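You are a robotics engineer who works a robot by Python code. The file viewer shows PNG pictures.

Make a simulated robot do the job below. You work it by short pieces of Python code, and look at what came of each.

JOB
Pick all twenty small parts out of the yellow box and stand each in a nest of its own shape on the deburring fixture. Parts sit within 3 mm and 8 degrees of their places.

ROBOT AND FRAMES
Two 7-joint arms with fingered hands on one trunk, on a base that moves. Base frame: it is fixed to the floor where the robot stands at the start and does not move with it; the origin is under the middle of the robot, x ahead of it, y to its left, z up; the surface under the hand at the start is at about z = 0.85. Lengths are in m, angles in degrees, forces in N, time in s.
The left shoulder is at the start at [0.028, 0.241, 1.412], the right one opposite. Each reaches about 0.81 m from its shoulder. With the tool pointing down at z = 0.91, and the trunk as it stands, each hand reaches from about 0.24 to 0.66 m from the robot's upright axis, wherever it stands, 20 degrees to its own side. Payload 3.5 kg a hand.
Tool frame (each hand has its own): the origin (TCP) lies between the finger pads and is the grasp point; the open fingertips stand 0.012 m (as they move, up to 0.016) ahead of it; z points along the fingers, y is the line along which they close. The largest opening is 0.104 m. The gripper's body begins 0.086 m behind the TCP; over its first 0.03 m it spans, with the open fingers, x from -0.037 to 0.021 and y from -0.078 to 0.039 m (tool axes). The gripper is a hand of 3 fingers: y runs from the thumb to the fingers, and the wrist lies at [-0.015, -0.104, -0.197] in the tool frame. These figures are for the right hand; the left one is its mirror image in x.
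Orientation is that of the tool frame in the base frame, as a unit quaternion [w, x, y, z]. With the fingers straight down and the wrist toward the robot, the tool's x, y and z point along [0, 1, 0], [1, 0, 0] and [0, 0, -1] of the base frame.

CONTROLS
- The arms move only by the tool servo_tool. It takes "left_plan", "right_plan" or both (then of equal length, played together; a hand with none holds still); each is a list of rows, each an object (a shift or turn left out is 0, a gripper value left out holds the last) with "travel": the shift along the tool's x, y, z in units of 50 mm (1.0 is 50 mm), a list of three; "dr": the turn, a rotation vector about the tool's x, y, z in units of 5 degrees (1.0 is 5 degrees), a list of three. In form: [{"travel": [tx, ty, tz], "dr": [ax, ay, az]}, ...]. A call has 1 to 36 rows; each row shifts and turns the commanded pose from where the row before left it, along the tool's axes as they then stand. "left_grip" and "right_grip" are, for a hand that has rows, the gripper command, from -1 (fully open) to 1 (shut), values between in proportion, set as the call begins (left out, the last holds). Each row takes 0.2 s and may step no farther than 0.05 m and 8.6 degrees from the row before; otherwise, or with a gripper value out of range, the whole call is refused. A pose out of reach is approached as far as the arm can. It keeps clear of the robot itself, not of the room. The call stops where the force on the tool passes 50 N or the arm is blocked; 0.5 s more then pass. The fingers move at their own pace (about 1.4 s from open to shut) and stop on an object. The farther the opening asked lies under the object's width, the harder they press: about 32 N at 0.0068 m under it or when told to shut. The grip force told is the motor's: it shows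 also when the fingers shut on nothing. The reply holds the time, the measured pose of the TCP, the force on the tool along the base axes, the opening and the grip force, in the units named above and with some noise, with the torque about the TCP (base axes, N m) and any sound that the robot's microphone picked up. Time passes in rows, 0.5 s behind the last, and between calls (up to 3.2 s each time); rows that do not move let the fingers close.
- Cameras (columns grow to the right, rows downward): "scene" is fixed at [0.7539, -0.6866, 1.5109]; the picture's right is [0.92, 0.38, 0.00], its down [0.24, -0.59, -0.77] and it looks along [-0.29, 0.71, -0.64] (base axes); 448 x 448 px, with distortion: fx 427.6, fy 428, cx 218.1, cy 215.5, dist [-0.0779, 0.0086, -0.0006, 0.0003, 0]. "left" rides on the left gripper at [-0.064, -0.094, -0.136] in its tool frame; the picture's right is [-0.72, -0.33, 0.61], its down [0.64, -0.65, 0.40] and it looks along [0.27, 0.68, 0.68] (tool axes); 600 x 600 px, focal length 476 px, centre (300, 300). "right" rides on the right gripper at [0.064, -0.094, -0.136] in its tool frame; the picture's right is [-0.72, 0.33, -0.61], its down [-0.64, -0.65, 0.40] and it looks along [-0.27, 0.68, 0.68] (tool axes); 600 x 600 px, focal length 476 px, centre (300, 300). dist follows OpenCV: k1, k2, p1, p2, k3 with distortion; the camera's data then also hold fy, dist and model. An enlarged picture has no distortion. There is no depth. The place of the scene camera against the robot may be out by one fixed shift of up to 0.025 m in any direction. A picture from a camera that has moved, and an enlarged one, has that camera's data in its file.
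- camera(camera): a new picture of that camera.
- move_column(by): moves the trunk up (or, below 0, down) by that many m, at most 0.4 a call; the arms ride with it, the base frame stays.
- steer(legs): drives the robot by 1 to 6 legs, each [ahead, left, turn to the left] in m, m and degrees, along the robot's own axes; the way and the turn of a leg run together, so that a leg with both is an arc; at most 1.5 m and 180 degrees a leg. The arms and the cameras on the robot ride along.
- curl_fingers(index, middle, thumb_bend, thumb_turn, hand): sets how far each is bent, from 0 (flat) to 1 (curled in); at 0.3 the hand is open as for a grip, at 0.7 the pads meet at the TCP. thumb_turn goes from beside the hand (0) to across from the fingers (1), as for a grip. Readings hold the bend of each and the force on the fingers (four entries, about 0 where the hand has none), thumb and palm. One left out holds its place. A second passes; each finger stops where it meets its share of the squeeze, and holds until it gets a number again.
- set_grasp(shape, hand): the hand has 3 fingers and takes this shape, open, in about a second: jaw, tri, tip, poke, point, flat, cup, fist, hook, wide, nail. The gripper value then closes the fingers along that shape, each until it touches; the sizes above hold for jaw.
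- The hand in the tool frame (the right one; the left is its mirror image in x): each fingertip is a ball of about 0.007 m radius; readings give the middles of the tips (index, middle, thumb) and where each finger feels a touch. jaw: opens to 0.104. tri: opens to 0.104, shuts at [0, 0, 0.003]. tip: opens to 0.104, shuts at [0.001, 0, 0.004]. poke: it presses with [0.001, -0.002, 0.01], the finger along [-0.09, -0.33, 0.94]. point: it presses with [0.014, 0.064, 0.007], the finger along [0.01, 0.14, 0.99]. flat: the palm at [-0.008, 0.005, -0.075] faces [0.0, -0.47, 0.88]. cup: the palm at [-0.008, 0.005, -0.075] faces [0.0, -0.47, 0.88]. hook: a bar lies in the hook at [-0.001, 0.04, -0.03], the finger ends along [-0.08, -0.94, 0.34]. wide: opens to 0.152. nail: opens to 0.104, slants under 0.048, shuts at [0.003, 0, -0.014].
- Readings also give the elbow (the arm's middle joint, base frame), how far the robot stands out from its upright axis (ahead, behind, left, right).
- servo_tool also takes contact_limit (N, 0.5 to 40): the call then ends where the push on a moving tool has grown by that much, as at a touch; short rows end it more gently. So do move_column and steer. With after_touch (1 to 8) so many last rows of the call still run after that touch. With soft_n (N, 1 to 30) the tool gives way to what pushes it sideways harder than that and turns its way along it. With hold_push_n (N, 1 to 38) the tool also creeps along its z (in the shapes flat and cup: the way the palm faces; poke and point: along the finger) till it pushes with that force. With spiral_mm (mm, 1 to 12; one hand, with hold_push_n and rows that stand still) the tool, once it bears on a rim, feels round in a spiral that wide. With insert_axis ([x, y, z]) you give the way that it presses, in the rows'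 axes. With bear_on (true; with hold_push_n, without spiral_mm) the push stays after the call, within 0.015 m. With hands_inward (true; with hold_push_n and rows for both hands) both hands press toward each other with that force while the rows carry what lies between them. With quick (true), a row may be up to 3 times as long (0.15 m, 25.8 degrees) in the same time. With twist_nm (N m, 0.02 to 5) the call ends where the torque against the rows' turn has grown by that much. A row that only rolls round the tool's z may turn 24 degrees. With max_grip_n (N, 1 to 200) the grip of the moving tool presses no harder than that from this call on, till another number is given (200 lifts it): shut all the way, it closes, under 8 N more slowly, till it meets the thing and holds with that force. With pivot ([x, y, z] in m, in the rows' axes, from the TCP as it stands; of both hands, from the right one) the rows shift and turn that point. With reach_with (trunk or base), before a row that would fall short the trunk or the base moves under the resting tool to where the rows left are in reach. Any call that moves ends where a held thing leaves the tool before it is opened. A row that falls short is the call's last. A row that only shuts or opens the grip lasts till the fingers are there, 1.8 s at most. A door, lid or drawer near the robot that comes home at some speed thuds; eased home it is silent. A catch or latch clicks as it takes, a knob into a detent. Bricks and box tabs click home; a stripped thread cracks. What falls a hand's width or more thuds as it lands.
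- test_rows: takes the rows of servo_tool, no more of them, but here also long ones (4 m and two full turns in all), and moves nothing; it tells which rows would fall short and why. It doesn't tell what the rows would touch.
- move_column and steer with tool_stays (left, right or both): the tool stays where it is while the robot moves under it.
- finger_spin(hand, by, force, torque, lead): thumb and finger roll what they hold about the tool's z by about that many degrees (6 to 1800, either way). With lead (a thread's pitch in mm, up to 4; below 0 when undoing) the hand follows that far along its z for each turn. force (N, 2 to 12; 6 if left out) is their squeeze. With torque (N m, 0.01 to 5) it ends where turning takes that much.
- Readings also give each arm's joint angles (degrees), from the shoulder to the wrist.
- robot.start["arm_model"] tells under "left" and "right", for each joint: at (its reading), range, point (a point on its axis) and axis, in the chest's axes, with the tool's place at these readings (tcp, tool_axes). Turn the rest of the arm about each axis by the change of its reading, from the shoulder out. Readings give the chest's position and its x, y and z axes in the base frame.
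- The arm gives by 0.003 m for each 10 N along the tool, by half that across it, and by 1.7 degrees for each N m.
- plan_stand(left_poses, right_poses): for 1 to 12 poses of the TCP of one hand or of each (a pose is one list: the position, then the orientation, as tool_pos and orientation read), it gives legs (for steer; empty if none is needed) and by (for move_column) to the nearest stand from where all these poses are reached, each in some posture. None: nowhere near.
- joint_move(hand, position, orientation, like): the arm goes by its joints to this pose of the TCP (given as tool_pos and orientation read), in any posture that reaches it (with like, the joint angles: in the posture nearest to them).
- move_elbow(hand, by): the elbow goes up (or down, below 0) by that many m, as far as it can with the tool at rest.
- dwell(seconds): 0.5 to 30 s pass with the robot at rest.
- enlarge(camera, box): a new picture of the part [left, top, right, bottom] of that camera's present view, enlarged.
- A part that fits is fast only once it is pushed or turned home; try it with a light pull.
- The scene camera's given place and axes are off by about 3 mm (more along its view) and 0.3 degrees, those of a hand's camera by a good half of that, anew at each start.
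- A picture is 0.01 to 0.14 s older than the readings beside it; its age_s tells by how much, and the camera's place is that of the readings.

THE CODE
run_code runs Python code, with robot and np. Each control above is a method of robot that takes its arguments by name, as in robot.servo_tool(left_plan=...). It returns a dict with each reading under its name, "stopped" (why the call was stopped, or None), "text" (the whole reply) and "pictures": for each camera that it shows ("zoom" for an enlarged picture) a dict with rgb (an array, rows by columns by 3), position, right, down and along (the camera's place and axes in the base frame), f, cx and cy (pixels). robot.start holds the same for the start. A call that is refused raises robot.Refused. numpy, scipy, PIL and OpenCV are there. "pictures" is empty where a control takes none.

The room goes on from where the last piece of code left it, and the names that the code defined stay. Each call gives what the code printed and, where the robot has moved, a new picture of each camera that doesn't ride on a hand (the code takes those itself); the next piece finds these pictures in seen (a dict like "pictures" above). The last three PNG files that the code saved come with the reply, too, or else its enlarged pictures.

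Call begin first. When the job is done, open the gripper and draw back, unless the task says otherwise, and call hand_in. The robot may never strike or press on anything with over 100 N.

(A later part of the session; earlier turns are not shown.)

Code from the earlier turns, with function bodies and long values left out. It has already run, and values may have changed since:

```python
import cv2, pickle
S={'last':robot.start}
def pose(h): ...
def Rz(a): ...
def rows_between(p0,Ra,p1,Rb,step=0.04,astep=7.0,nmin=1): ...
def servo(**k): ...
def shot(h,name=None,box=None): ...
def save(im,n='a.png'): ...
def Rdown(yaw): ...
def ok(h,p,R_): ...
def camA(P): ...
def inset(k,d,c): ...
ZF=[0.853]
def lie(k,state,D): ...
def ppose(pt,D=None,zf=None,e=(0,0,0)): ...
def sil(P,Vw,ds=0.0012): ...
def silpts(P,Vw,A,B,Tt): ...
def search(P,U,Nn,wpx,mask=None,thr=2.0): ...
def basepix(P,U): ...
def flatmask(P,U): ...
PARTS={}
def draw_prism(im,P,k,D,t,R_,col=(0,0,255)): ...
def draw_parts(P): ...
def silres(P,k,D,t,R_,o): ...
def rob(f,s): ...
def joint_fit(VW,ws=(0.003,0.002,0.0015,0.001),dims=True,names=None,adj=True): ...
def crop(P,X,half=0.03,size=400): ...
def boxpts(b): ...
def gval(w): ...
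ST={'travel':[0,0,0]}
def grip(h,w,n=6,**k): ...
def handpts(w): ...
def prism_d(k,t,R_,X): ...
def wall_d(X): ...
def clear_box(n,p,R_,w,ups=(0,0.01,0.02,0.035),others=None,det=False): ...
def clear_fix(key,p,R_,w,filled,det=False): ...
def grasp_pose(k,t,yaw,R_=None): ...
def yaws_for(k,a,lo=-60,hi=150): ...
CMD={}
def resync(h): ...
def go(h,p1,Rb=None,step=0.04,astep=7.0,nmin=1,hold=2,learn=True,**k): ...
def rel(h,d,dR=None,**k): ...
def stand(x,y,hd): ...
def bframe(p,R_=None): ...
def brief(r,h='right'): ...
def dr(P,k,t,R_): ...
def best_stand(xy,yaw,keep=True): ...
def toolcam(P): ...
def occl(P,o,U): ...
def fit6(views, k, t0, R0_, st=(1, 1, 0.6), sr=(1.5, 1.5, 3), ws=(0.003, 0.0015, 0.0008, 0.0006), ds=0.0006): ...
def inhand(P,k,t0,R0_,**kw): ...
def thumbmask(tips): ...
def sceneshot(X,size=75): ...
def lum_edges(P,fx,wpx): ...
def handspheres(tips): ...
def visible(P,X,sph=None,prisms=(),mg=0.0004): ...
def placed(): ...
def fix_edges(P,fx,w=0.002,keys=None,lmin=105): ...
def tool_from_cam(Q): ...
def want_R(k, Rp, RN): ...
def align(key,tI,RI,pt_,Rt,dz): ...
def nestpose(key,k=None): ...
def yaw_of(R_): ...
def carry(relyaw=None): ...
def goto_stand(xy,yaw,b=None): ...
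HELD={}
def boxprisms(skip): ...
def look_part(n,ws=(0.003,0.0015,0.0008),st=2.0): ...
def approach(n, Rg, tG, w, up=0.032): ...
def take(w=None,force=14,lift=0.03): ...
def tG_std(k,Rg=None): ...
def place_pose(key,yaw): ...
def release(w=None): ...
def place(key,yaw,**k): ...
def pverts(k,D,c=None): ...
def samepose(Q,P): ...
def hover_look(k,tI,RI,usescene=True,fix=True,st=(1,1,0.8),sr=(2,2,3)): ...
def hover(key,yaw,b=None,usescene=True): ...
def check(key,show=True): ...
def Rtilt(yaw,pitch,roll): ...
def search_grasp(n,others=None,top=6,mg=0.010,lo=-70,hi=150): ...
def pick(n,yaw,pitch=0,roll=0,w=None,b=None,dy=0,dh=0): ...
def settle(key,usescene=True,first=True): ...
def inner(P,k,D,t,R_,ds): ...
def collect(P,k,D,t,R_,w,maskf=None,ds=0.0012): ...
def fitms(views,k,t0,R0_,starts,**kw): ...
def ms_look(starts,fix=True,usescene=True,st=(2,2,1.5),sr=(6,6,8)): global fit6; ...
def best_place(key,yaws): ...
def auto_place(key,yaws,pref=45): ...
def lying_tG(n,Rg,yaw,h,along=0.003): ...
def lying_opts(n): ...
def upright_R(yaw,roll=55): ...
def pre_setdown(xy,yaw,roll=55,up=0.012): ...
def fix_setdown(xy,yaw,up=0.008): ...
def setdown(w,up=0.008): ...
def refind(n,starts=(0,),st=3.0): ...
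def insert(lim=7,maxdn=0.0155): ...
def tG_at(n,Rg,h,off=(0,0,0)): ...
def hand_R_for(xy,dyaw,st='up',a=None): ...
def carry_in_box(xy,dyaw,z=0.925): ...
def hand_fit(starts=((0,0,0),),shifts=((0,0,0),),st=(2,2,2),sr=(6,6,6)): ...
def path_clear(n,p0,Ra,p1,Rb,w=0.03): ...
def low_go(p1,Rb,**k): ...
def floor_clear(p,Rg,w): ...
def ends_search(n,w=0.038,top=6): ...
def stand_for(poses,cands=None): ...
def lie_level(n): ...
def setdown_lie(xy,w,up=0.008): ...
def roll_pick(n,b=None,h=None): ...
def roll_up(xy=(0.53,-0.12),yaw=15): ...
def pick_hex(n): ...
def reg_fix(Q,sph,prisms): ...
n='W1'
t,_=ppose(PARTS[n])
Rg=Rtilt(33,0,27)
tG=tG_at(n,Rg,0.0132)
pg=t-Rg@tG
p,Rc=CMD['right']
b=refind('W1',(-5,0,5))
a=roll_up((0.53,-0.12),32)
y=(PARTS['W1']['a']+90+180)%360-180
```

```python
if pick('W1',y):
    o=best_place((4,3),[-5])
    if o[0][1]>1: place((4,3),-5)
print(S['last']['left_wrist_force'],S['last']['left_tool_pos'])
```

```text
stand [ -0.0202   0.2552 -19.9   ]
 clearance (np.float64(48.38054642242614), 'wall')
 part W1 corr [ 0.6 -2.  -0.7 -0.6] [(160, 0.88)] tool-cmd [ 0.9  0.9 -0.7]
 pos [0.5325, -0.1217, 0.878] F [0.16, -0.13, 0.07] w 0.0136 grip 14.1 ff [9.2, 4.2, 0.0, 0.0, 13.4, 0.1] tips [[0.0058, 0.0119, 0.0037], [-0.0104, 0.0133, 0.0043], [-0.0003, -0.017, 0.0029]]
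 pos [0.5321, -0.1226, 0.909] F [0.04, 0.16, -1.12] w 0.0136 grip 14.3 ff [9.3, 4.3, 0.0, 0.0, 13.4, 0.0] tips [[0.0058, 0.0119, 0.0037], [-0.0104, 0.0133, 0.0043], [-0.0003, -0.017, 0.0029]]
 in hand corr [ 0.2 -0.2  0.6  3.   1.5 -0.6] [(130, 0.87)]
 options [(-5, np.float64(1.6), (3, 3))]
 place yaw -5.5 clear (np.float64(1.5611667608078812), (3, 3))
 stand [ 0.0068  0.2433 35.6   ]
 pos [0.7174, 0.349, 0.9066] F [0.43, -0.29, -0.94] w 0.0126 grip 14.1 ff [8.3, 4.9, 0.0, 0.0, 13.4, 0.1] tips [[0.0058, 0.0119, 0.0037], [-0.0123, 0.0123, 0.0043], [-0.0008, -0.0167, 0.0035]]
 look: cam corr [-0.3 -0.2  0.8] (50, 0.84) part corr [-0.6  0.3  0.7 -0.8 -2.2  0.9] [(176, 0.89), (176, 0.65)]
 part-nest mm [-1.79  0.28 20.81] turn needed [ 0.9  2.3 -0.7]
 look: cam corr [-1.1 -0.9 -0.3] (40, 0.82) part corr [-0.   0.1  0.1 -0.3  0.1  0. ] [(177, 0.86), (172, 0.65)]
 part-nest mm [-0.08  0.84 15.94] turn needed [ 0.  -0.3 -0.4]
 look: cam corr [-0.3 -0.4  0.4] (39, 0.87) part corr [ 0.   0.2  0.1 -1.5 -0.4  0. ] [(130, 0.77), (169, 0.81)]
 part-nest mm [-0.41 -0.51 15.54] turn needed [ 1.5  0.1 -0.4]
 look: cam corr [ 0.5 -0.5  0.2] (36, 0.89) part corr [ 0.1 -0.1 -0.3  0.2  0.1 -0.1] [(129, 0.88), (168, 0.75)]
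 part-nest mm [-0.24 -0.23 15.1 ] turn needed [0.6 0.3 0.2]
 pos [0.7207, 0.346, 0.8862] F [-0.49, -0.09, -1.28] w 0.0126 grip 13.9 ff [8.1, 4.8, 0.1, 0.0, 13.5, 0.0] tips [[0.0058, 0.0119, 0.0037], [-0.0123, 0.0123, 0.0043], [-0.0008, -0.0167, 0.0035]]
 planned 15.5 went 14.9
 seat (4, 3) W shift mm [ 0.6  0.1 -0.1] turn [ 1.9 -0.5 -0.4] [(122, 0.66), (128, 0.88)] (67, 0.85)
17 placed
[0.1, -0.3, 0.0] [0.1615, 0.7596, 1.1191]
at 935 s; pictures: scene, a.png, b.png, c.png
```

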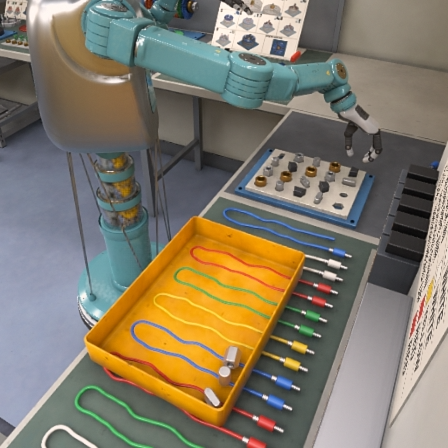

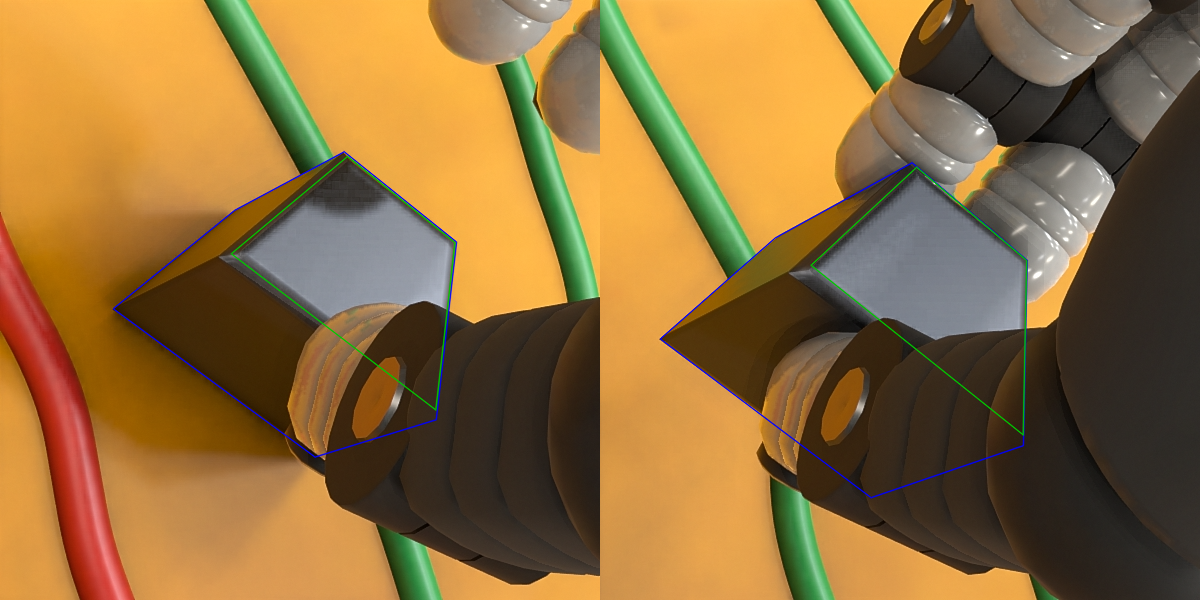

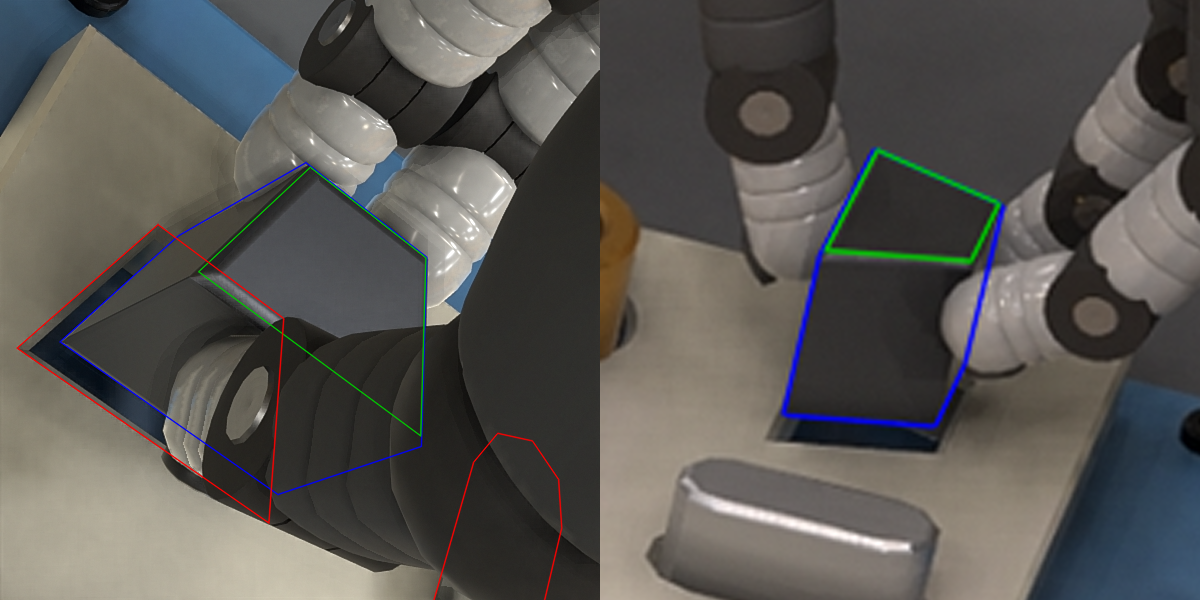

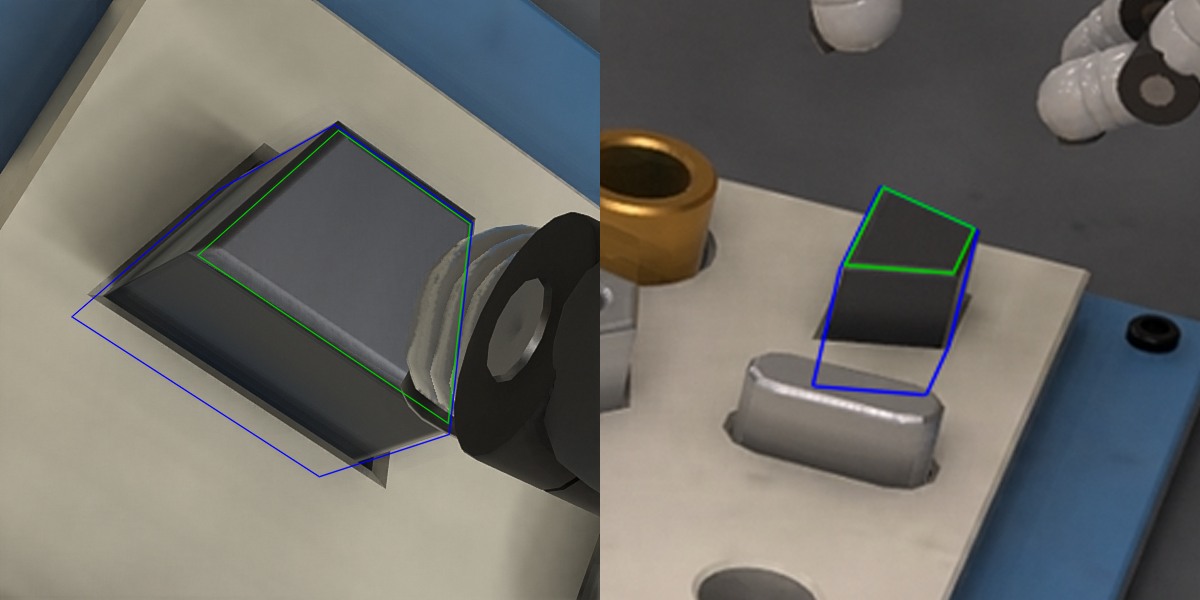

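```python
n='H3';t,Rp=ppose(PARTS[n]);y=PARTS[n]['a']+90
def self_clear(n,p,Rg,w):
    X,rad=handpts(w);X=X@Rg.T+p;return min((prism_d(PARTS[n]['k'],*ppose(PARTS[n]),X+[0,0,u])-rad).min() for u in np.arange(0,0.02,0.002))*1e3
for pi,ro,h,o,w in[(-25,-15,0.0185,-0.003,0.033),(-25,-10,0.0185,-0.003,0.033),(-23,-15,0.0177,-0.0025,0.033),(-25,-15,0.019,-0.003,0.035),(-23,-20,0.018,-0.0025,0.034)]:
    Rg=Rtilt(y,pi,ro);tG=tG_at(n,Rg,h,Rdown(y)[:,1]*o+Rdown(y)[:,0]*0.002);p=t-Rg@tG
    print(pi,ro,h,w,clear_box(n,p,Rg,w,det=True),'floor',round(floor_clear(p,Rg,w),1),'self',round(self_clear(n,p,Rg,w),1))
Rg=Rtilt(y,-23,-20);w=0.034;tG=tG_at(n,Rg,0.018,Rdown(y)[:,1]*-0.0025+Rdown(y)[:,0]*0.002);pg=t-Rg@tG
b=stand_for([(pg,Rg),(pg+[0,0,0.11],Rg),(np.array([0.53,-0.22,0.875]),Rg)])
```

```text
-25 -15 0.0185 0.033 (np.float64(4.136935025349938), 'wall') floor 1.0 self 1.4
-25 -10 0.0185 0.033 (np.float64(3.5760926579712446), 'wall') floor 1.2 self 1.5
-23 -15 0.0177 0.033 (np.float64(2.414766336320472), 'wall') floor 1.0 self 1.2
-25 -15 0.019 0.035 (np.float64(3.255665040195088), 'wall') floor 1.1 self 2.2
-23 -20 0.018 0.034 (np.float64(2.600369477046888), 'wall') floor 0.9 self 1.5
 stands [(45, (0.03, 0.25, 0)), (46, (-0.04, 0.15, 0)), (37, (0.03, 0.25, 15))]
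at 935 s; pictures: none, as the robot has not moved
```

```python
Rg=Rtilt(y,-25,-15);w=0.034;tG=tG_at(n,Rg,0.0188,Rdown(y)[:,1]*-0.003+Rdown(y)[:,0]*0.002)
goto_stand(None,10,b=(0.0,0.15,0))
a=approach(n,Rg,tG,w,up=0.028);save(a,'a.png');print(HELD['d'])
assert np.abs(HELD['v'][:2]).max()<2.5
t0,R0_=HELD['tI'].copy(),HELD['RI'].copy()
b=take(w=0.0245,force=10,lift=0.014)
if b is not None:
    HELD.update(tI=t0,RI=R0_);ax=R0_[:,2];b=hand_fit([ax*s+np.array([0,0,u]) for s in(-15,0,15) for u in(-8,0,8)]);save(np.hstack([a,b]),'a.png')
save(sceneshot(pose('right')[0])['rgb'],'b.png')
```

```text
stand [ 0.0002  0.1513 -0.5   ]
 clearance (np.float64(3.6963000327725064), 'wall')
 part H3 corr [ 1.4  0.2 -0.  -0.3] [(243, 0.77)] tool-cmd [ 0.1  2.2 -0.3]
[ 0.0011 -0.0031 -0.0275]
STOPPED: stopped in row 7 (right hand): the force on the tool changed by as much as was asked; the commanded pose now lies on the row's line, as far along as the tool got
 pos [0.6068, -0.2921, 0.8773] F [-1.48, 0.31, 3.34] w 0.0326 grip 0.1 ff [0.0, 0.0, 0.0, 0.1, 0.7, 0.0] tips [[0.0061, 0.0236, 0.0044], [-0.0114, 0.0241, 0.0036], [0.0, -0.0242, 0.0024]]
at 948 s; pictures: scene, a.png, b.png
```

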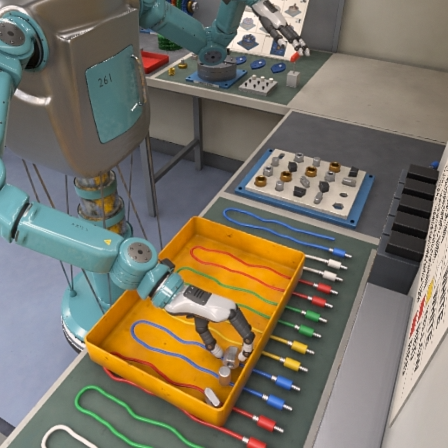

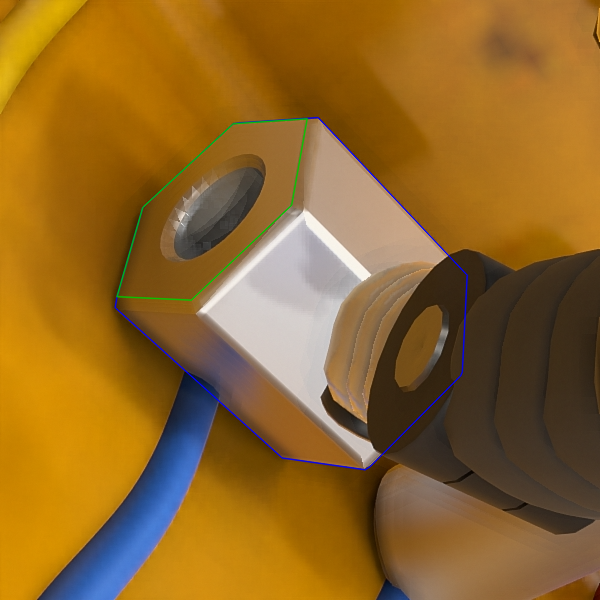

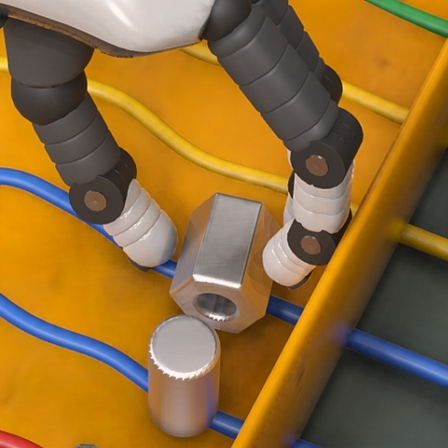

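```python
r=rel('right',[-0.0007,0,0.0005],hold=2);brief(r)
r=servo(right_plan=[ST]*10,right_grip=gval(0.008),max_grip_n=9);brief(r);print(r.get('right_touch'))
r=rel('right',[-0.002,0,0.006],step=0.002,hold=3,contact_limit=5);brief(r)
HELD.update(tI=t0+Rg.T@[0,0,-0.002],RI=R0_);ax=R0_[:,2];b=hand_fit([ax*s+np.array([0,0,u]) for s in(-15,0,15) for u in(-8,0,8)])
save(np.hstack([b,cv2.resize(sceneshot(pose('right')[0])['rgb'],(600,600))]),'a.png')
```

```text
pos [0.6063, -0.2924, 0.8771] F [0.25, 0.09, 1.06] w 0.0341 grip 0.1 ff [0.1, 0.0, 0.0, 0.0, 1.4, 0.0] tips [[0.0061, 0.0236, 0.0044], [-0.0114, 0.0241, 0.0036], [0.0007, -0.0242, 0.0027]]
 pos [0.6051, -0.2931, 0.8788] F [-0.78, -0.15, 2.57] w 0.0186 grip 4.7 ff [3.1, 1.6, 0.0, 0.0, 5.3, 0.1] tips [[0.0062, 0.0157, 0.0036], [-0.0111, 0.0153, 0.0037], [0.0001, -0.0176, 0.0026]]
[[0.0062, 0.0096, 0.0044], [-0.01, 0.0104, 0.0063], [0.0008, -0.0138, 0.0069]]
 pos [0.6037, -0.2922, 0.8824] F [-0.16, 0.5, 0.61] w 0.0142 grip 5.1 ff [2.4, 0.5, 0.0, 0.0, 2.9, 0.0] tips [[0.0064, 0.0137, 0.0041], [-0.0111, 0.0112, 0.0027], [0.0014, -0.0146, 0.0033]]
 hand fit shift [-0.5  0.9  2. ] turn [-19.5  -6.4   4.8] [(104, 0.73)]
at 954 s; pictures: scene, a.png
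```

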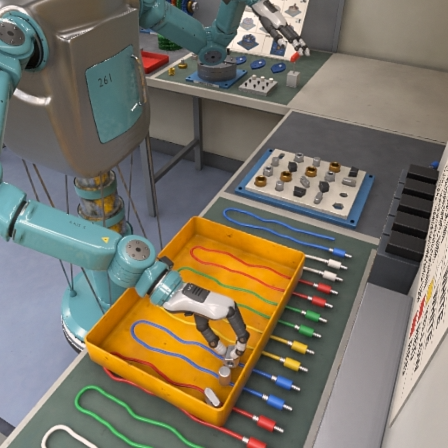

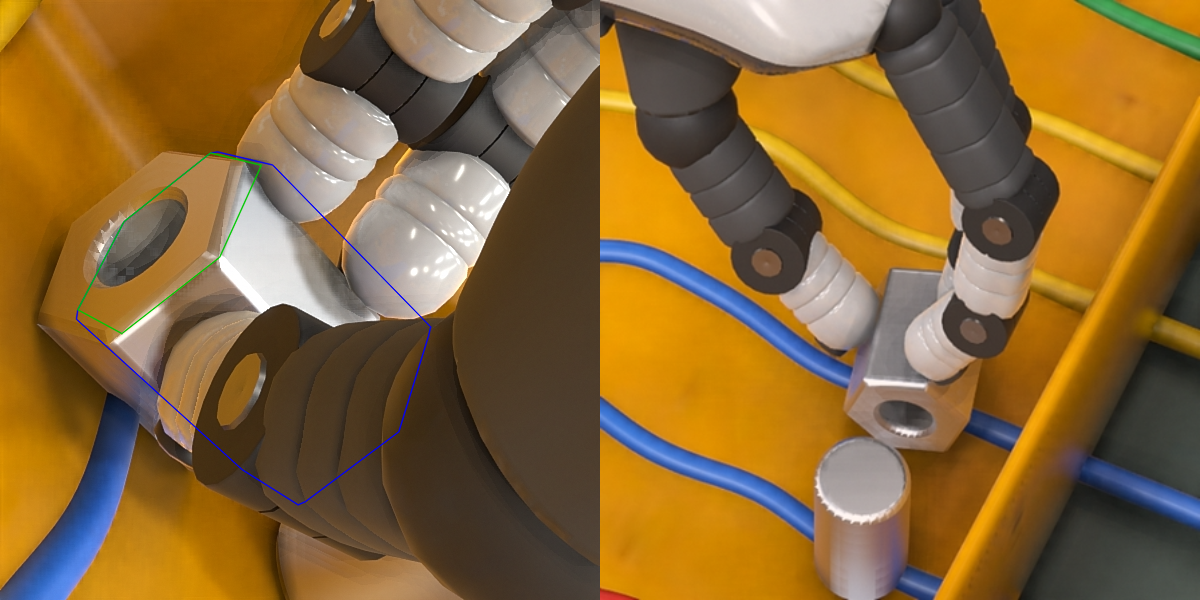

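```python
r=grip('right',0.030,n=6);r=rel('right',[0,0,0.025],step=0.006,hold=4);HELD.clear()
a=refind('H3',(-10,0,10));print(PARTS['H3'])
save(np.hstack([a,cv2.resize(sceneshot(ppose(PARTS['H3'])[0])['rgb'],(600,600))]),'a.png')
```

```text
refind H3 [2.9 1.6] 2.7 [(162, 0.87)] [ 0.6137 -0.2943] -79.5
{'k': 'H', 'xy': array([ 0.6137, -0.2943]), 'a': np.float64(-79.47359953103488), 'st': 'lie'}
at 958 s; pictures: scene, a.png
```

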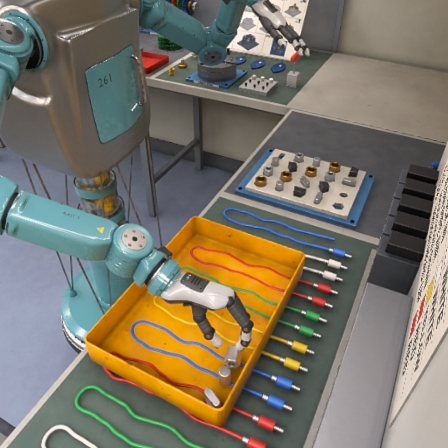

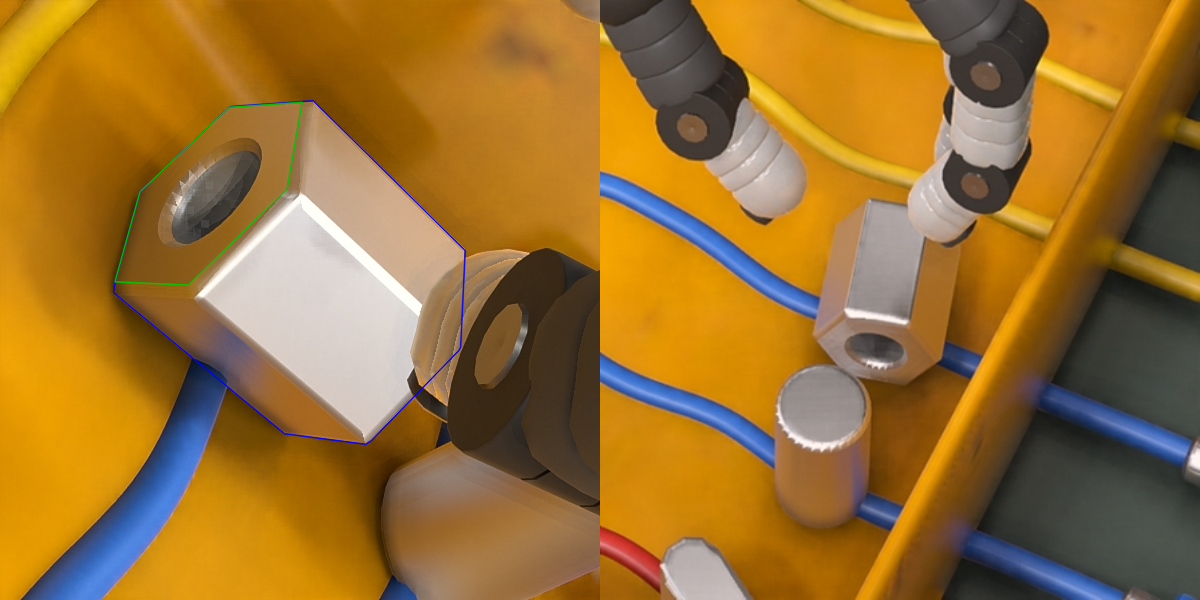

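```python
t,Rp=ppose(PARTS['H3']);yw=PARTS['H3']['a']+180;u=Rz(yw)[:,0];Rg=Rtilt(yw,-12,-8)
tip=np.r_[t[:2],ZF[0]+0.02455+0.0075]-u*0.004;pg=tip-Rg@[0,-0.012,0.003]
print(clear_box('H3',pg,Rg,0.010,det=True),clear_box('H3',pg+u*0.035,Rg,0.010,det=True))
b=stand_for([(pg,Rg),(pg+[0,0,0.09],Rg),(pg+u*0.04,Rg),(np.array([0.53,-0.2,0.87]),Rtilt(yw,0,-10))],[(x,y,h) for x in(0.06,0.105) for y in(-0.15,-0.05,0.05,0.15) for h in(0,15,30)])
goto_stand(None,yw,b=b)
assert ok('right',np.r_[pg[:2],0.98],Rg);r=go('right',np.r_[pg[:2],0.98],Rg,hold=1,right_grip=gval(0.010))
r=go('right',pg+[0,0,0.008],Rg,step=0.012,hold=3);brief(r)
r=rel('right',[0,0,-0.014],step=0.002,contact_limit=2.5,hold=2);brief(r);print(r.get('right_touch'),pg)
save(np.hstack([shot('right',None,[190,310,370,490])['rgb'],cv2.resize(sceneshot(t)['rgb'],(600,600))]),'a.png')
```

```text
(np.float64(11.001081574226715), 'P3') (np.float64(29.911057141824966), 'wall')
 stands [(38, (0.105, -0.15, 0)), (38, (0.06, -0.15, 15)), (31, (0.06, -0.05, 15))]
 stand [ 0.1072 -0.1455  0.1   ]
 pos [0.6117, -0.2867, 0.8975] F [0.48, -0.09, -0.14] w 0.0098 grip 0.1 ff [0.0, 0.0, 0.0, 0.0, 0.1, 0.0] tips [[0.0056, 0.012, 0.0039], [-0.0108, 0.0118, 0.0042], [-0.0004, -0.0136, 0.0027]]
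STOPPED: stopped in row 4 (right hand): the force on the tool changed by as much as was asked; the commanded pose now lies on the row's line, as far along as the tool got
 pos [0.6117, -0.2872, 0.894] F [0.3, 0.6, -0.8] w 0.0106 grip 0.1 ff [0.0, 0.0, 0.0, 0.1, 0.2, 0.0] tips [[0.0056, 0.012, 0.0039], [-0.0108, 0.0118, 0.0042], [-0.0004, -0.0136, 0.0027]]
None [ 0.612  -0.2874  0.8905]
at 970 s; pictures: scene, a.png
```

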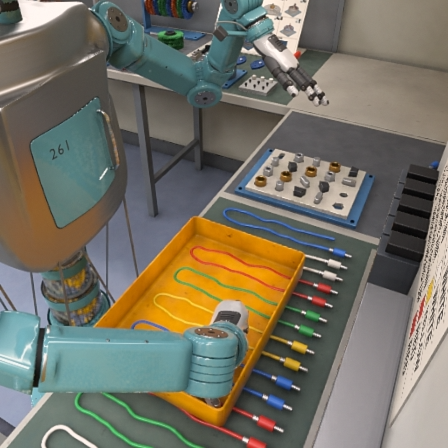

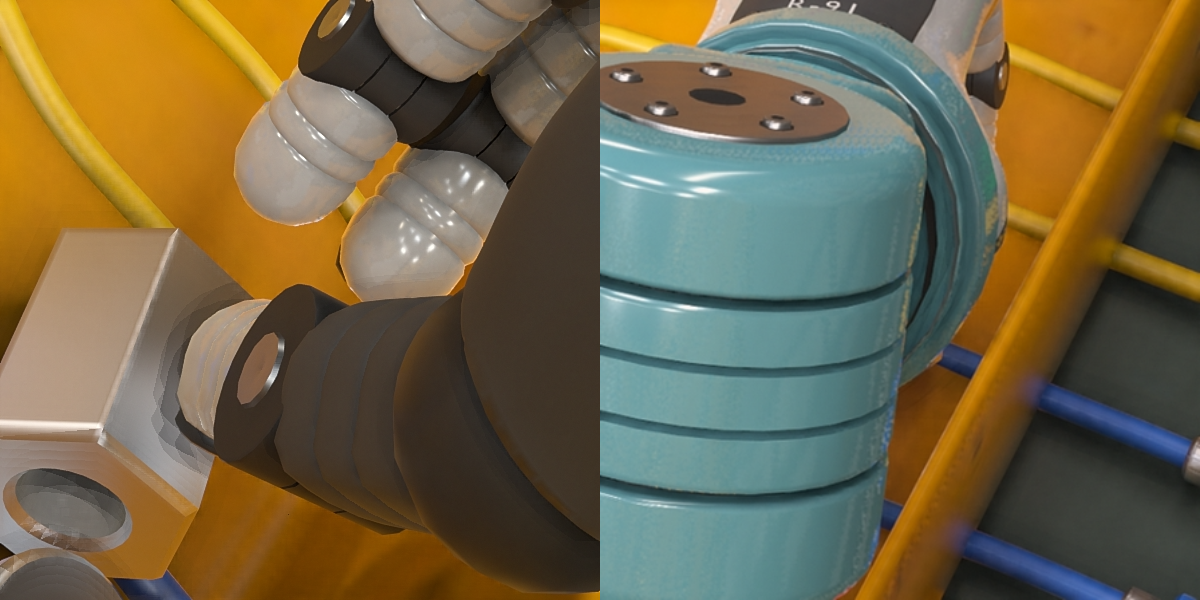

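```python
p0,Rc=CMD['right']
r=servo(right_plan=[ST]*5+rows_between(p0,Rc,p0+u*0.032,Rc,step=0.002)+[ST],hold_push_n=3);brief(r);resync('right')
im1=shot('right',None,[150,310,370,530])['rgb']
r=rel('right',[0,0,0.03],step=0.01,hold=4)
PARTS['H3']['xy']=PARTS['H3']['xy']+u[:2]*0.03
a=refind('H3',(-10,0,10),st=6);save(np.hstack([im1,a,shot('right')['rgb']]),'a.png')
```

```text
pos [0.6047, -0.2537, 0.8888] F [-0.8, 0.8, -0.7] w 0.0102 grip 0.2 ff [0.0, 0.1, 0.0, 0.1, 0.0, 0.1] tips [[0.0056, 0.012, 0.0039], [-0.0108, 0.0118, 0.0042], [-0.0004, -0.0136, 0.0027]]
 refind H3 [-1.7 -1.2] -4.4 [(58, 0.66)] [ 0.6065 -0.2661] -83.9
at 977 s; pictures: scene, a.png
```

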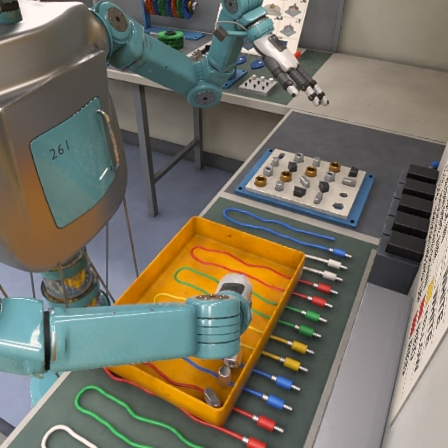

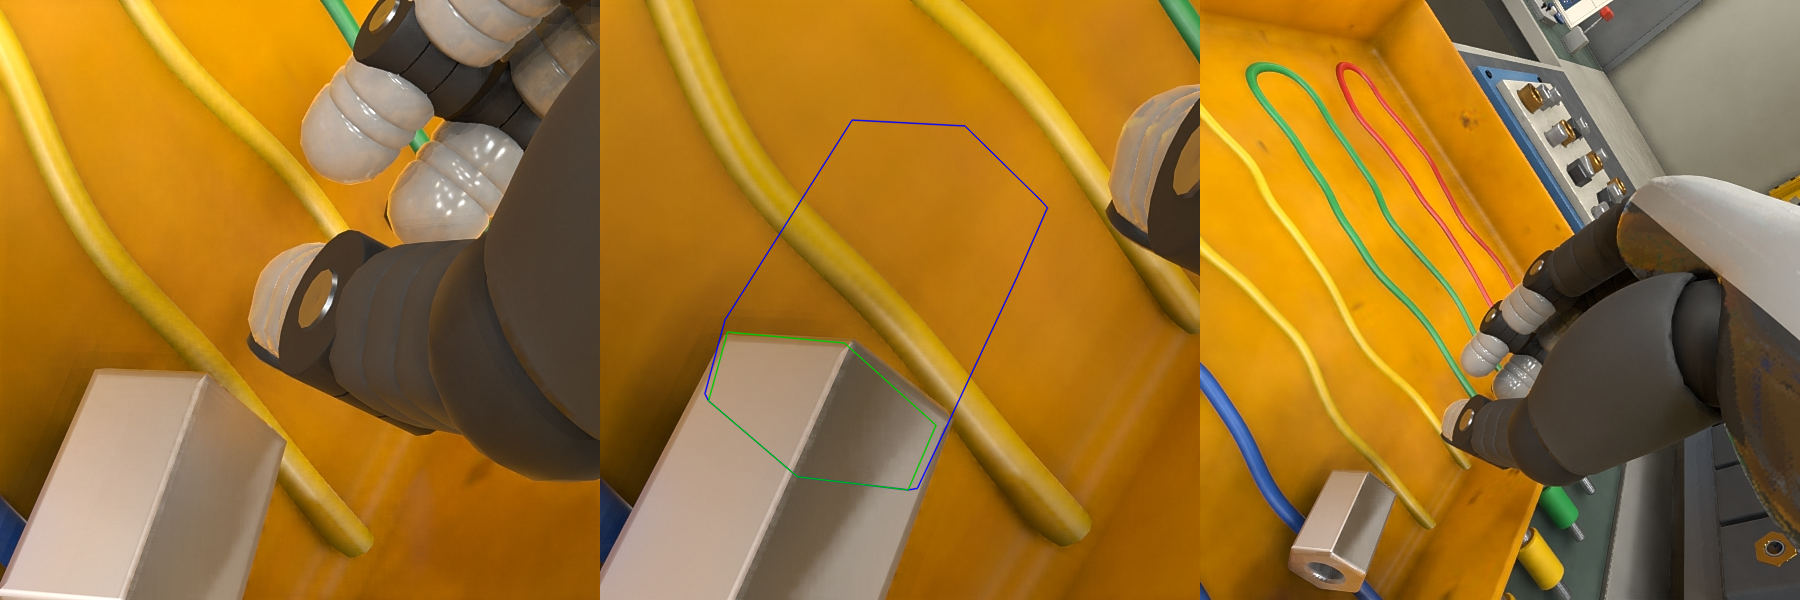

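```python
PARTS['H3'].update(xy=np.array([0.6137,-0.2943]),a=-79.5)
_handpts=handpts
def handpts(w):
    X,rad=_handpts(w);ty=w/2+0.007
    return np.vstack([X,[[0,-ty-0.002,0.008],[0.006,ty+0.002,0.009],[-0.011,ty+0.002,0.009]]]),np.r_[rad,[0.0045]*3]
n='P3';t,_=ppose(PARTS[n]);o=[]
for y in range(80,126,5):
    for pi in(-10,-5,0,5):
        for ro in(-10,0,10):
            Rg=Rtilt(y,pi,ro)
            for dy in(0.001,0.002,0.003):
                for h in(0.024,0.026):
                    w=0.026;tG=tG_at(n,Rg,h)+[0,dy,0];p=t-Rg@tG;c=clear_box(n,p,Rg,w,ups=(0,0.005,0.015),det=True);s=self_clear(n,p,Rg,w)
                    o.append((min(c[0],s*1.5)-0.05*abs(pi)-0.03*abs(ro),y,pi,ro,dy,h,round(float(c[0]),1),c[1],round(float(s),1)))
o.sort(reverse=True);print(*o[:12],sep='\n');print(*[x for x in o if x[5]==0.024][:5],sep='\n')
r=go('right',[0.58,-0.30,0.95],Rtilt(100,0,0),hold=4,right_grip=gval(0.06))
ims=[refind(m,(0,),st=2) for m in('H3','P3','K4')];save(np.hstack(ims),'a.png')
```

```text
(np.float64(1.5247819736664543), 90, -5, 0, 0.003, 0.026, 1.8, 'H3', 1.3)
(np.float64(1.3862621818587193), 100, -5, -10, 0.003, 0.026, 2.0, 'H3', 1.3)
(np.float64(1.3862621818587038), 95, -5, -10, 0.003, 0.026, 2.3, 'H3', 1.3)
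(np.float64(1.3832025360499556), 95, -5, 0, 0.003, 0.026, 1.6, 'H3', 1.3)
(np.float64(1.1999670844980432), 100, -10, 0, 0.003, 0.026, 1.8, 'H3', 1.1)
(np.float64(1.1999670844980015), 95, -10, 0, 0.003, 0.026, 1.8, 'K4', 1.1)
(np.float64(1.1545748662134863), 95, -10, 0, 0.002, 0.026, 1.7, 'H3', 2.0)
(np.float64(1.1494219473453104), 90, -10, 10, 0.002, 0.026, 1.9, 'H3', 1.8)
(np.float64(0.9968581369248781), 95, 0, -10, 0.003, 0.026, 1.3, 'H3', 1.2)
(np.float64(0.9223380626045441), 95, -5, -10, 0.002, 0.026, 1.5, 'H3', 2.2)
(np.float64(0.8754341519807196), 100, -10, -10, 0.003, 0.026, 1.7, 'K4', 1.3)
(np.float64(0.8683829849434275), 90, -5, 0, 0.002, 0.026, 1.1, 'H3', 2.2)
(np.float64(0.7564233285261863), 95, -5, -10, 0.003, 0.024, 1.3, 'K4', 1.3)
(np.float64(0.6517102767955882), 90, -5, 0, 0.003, 0.024, 0.9, 'H3', 1.3)
(np.float64(0.5594406166803361), 95, -10, 0, 0.002, 0.024, 1.1, 'H3', 2.0)
(np.float64(0.5508523378136456), 100, -10, 0, 0.003, 0.024, 1.1, 'H3', 1.1)
(np.float64(0.45699552280910966), 105, -10, -10, 0.003, 0.024, 1.3, 'H3', 1.3)
 refind H3 [-2.   0.6] 0.2 [(93, 0.83)] [ 0.6117 -0.2937] -79.3
 refind P3 [-0.4 -0.4] 0.0 [(99, 1.0)] [ 0.6125 -0.3363] 0.0
Traceback (most recent call last):
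  File "code97", line 18, in <module>
    ims=[refind(m,(0,),st=2) for m in('H3','P3','K4')];save(np.hstack(ims),'a.png')
         ~~~~~~^^^^^^^^^^^^^
  File "code63", line 22, in refind
    out.append((fi[0][0]*fi[0][1],t2,R2,da+v[5],fi))
                ~~^^^
IndexError: list index out of range
at 978 s; pictures: scene, 1421_zoom.png, 1423_zoom.png, 1425_zoom.png
```

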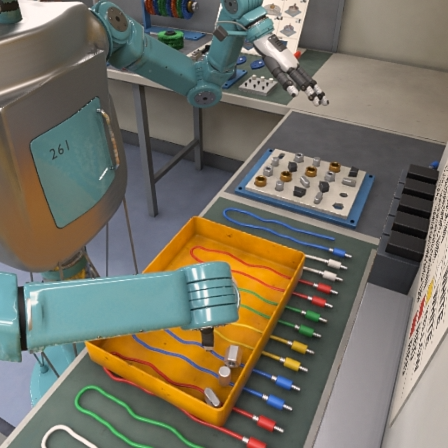

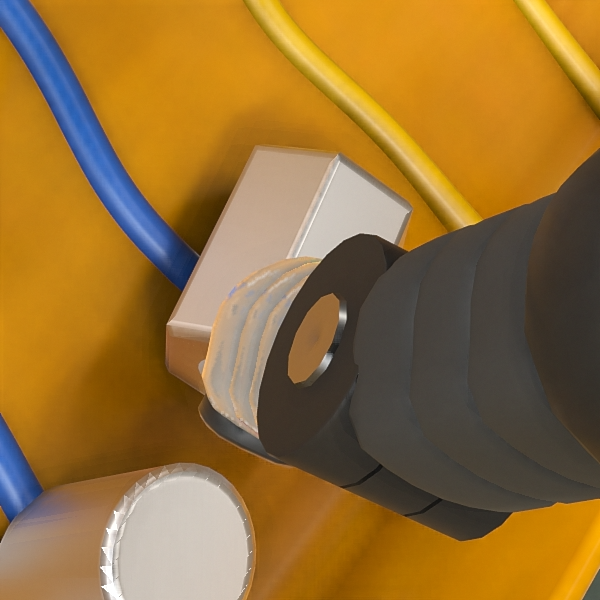

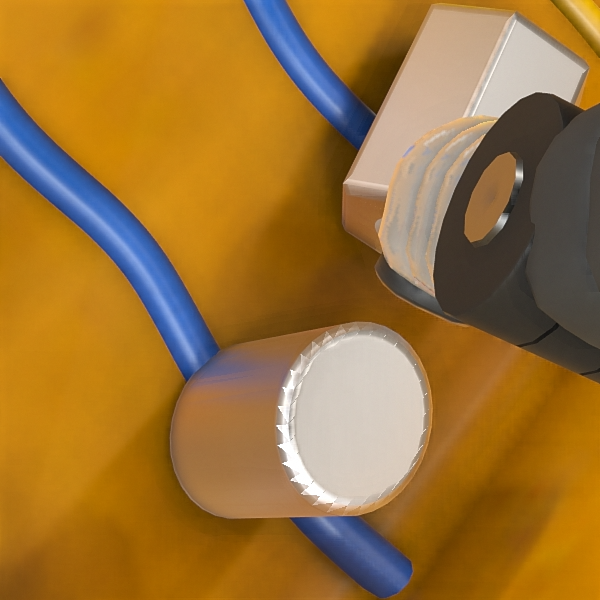

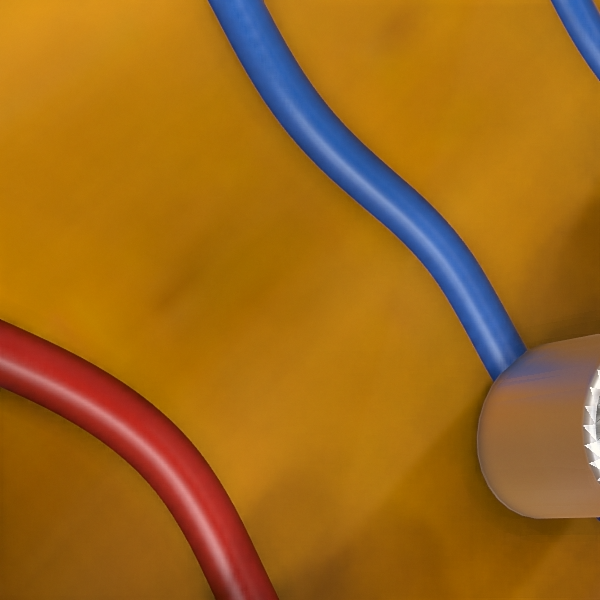

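```python
n='P3';t,_=ppose(PARTS[n]);Rg=Rtilt(96,-5,-10);w=0.026;tG=tG_at(n,Rg,0.0255)+[0,0.002,0];print(self_clear(n,t-Rg@tG,Rg,w))
a=approach(n,Rg,tG,w,up=0.025);save(a,'a.png');print(HELD['d'],S['last']['right_fingertips'])
assert np.abs(HELD['v'][:2]).max()<2.5
HELD['tI']=HELD['tI']-[0,0.002,0]
b=take(force=14)
if b is not None: save(np.hstack([a,b]),'a.png')
```

```text
2.2016901001228764
 clearance (np.float64(2.009320444824742), 'H3')
 part P3 corr [-0.5  0.8  0.4 -0. ] [(140, 0.96)] tool-cmd [ 0.3  1.  -1.3]
[-0.0008 -0.0003 -0.0234] [[0.0061, 0.0198, 0.0042], [-0.0112, 0.0203, 0.0035], [0.0, -0.0212, 0.0029]]
 pos [0.6088, -0.3392, 0.8831] F [-0.03, 0.08, 0.37] w 0.0127 grip 9.6 ff [4.6, 4.0, 0.0, 0.1, 8.0, 0.0] tips [[0.0054, 0.0105, 0.0025], [-0.0122, 0.0124, 0.0038], [0.0013, -0.015, 0.0028]]
 pos [0.6103, -0.3394, 0.9121] F [0.05, -0.03, -0.61] w 0.0114 grip 14.3 ff [7.3, 6.5, 0.1, 0.0, 11.3, 0.0] tips [[0.0055, 0.0099, 0.0034], [-0.0111, 0.0131, 0.0038], [0.0012, -0.0153, 0.004]]
 in hand corr [-1.1 -0.6  0.2  0.3 -0.5 -0.1] [(108, 0.84)]
at 989 s; pictures: scene, a.png
```

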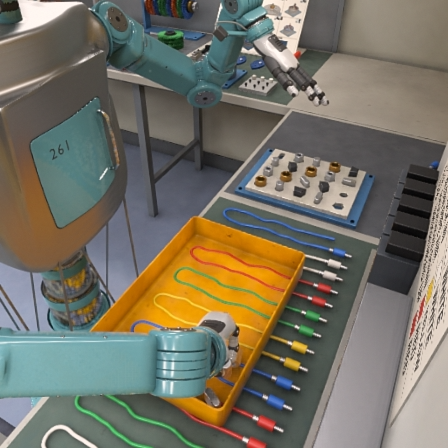

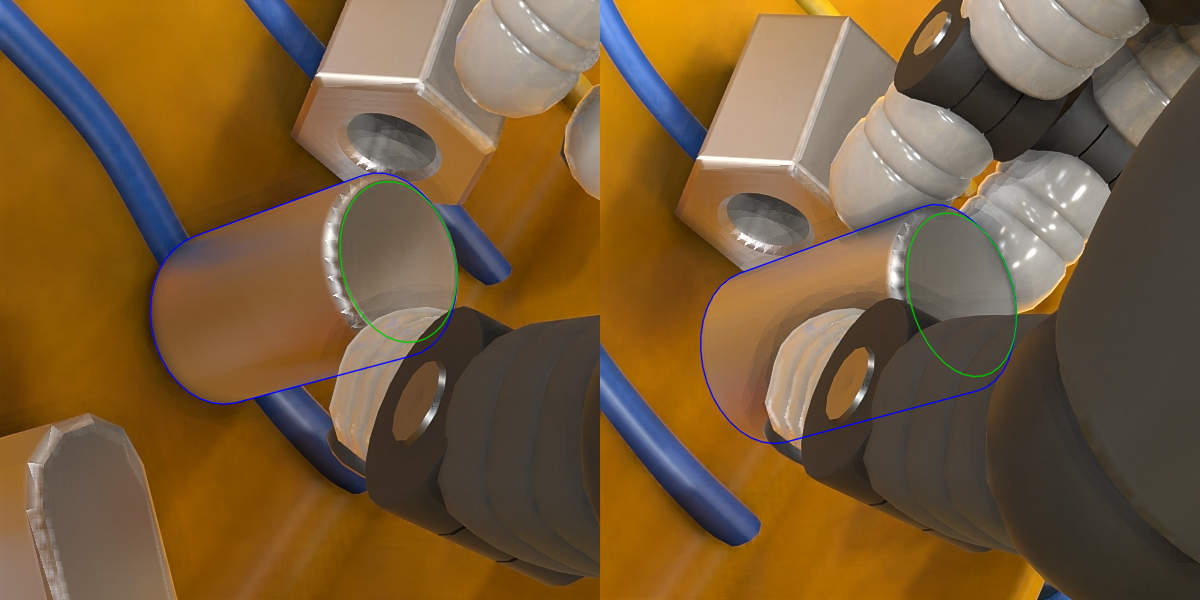

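```python
auto_place((4,1),range(20,110,10))
print('H3',*ends_search('H3',top=4),sep='\n   ')
print('K4',[(float(a),b,c,float(d),e) for a,b,c,d,e in search_grasp('K4',others=[],top=6,lo=-130,hi=130)])
```

```text
options [(20, np.float64(5.6), (3, 1)), (30, np.float64(9.3), (3, 1)), (40, np.float64(12.1), (4, 2)), (50, np.float64(10.8), (4, 2)), (60, np.float64(10.2), (4, 2)), (70, np.float64(10.4), (4, 2)), (80, np.float64(11.4), (4, 2)), (90, np.float64(13.1), (4, 2)), (100, np.float64(13.5), (4, 2))]
 place yaw 40.4 clear (np.float64(12.096630900184175), (4, 2))
 stand [ 0.1028 -0.0213 35.1   ]
 pos [0.7093, 0.2447, 0.9091] F [0.35, 0.1, -0.68] w 0.0112 grip 13.9 ff [6.9, 6.5, 0.0, 0.1, 11.1, 0.0] tips [[0.0055, 0.0099, 0.0034], [-0.0113, 0.0123, 0.0039], [0.0013, -0.0136, 0.0031]]
 look: cam corr [-1.2  0.6 -0.5] (105, 0.84) part corr [ 1.7 -0.1 -1.6 -0.5 -1.7 -0.4] [(106, 0.77), (121, 0.74)]
 part-nest mm [ 2.44 -0.83 18.8 ] turn needed [ 0.4  1.7 -0. ]
 look: cam corr [-0.9  0.8 -1.2] (105, 0.86) part corr [ 0.1  0.1  0.  -0.3  1.4  1. ] [(110, 0.79), (123, 0.63)]
 part-nest mm [ 0.23  0.71 15.89] turn needed [ 0.1 -1.4 -0. ]
 look: cam corr [-1.6 -0.6 -0.5] (99, 0.84) part corr [-0.   0.  -0.  -0.1 -0.   2. ] [(110, 0.78), (128, 0.71)]
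 part-nest mm [-0.07  0.39 15.72] turn needed [ 0.3 -0.3  0. ]
 pos [0.7056, 0.2447, 0.8908] F [0.43, 0.54, -0.94] w 0.0123 grip 14.1 ff [6.4, 7.4, 0.1, 0.1, 10.9, 0.1] tips [[0.0064, 0.0095, 0.0037], [-0.0112, 0.0132, 0.0039], [0.0012, -0.014, 0.0017]]
 planned 15.5 went 17.7
 seat (4, 1) P shift mm [-0.3 -0.4  0.2] turn [-0.1 -0.2 -0.6] [(95, 0.95), (99, 0.93)] (110, 0.86)
18 placed
H3
   (np.float64(100.7), 0, 0, 12.5, 15.0, 'wall', np.float64(2.5))
   (np.float64(100.7), 0, 5, 12.5, 11.2, 'wall', np.float64(1.7))
   (np.float64(100.7), 0, -5, 12.5, 18.8, 'wall', np.float64(1.8))
   (np.float64(-79.3), 0, 5, 12.5, 6.4, 'wall', np.float64(1.7))
K4 [(56.0, 10, -20, -1.1, 'wall'), (56.0, 15, -20, -0.6, 'wall'), (56.0, 5, -20, -2.9, 'wall'), (56.0, 20, -20, -1.7, 'wall'), (-124.0, -35, 20, -0.4, 'wall'), (56.0, 5, -10, -5.2, 'wall')]
at 1009 s; pictures: scene, b.png, c.png
```

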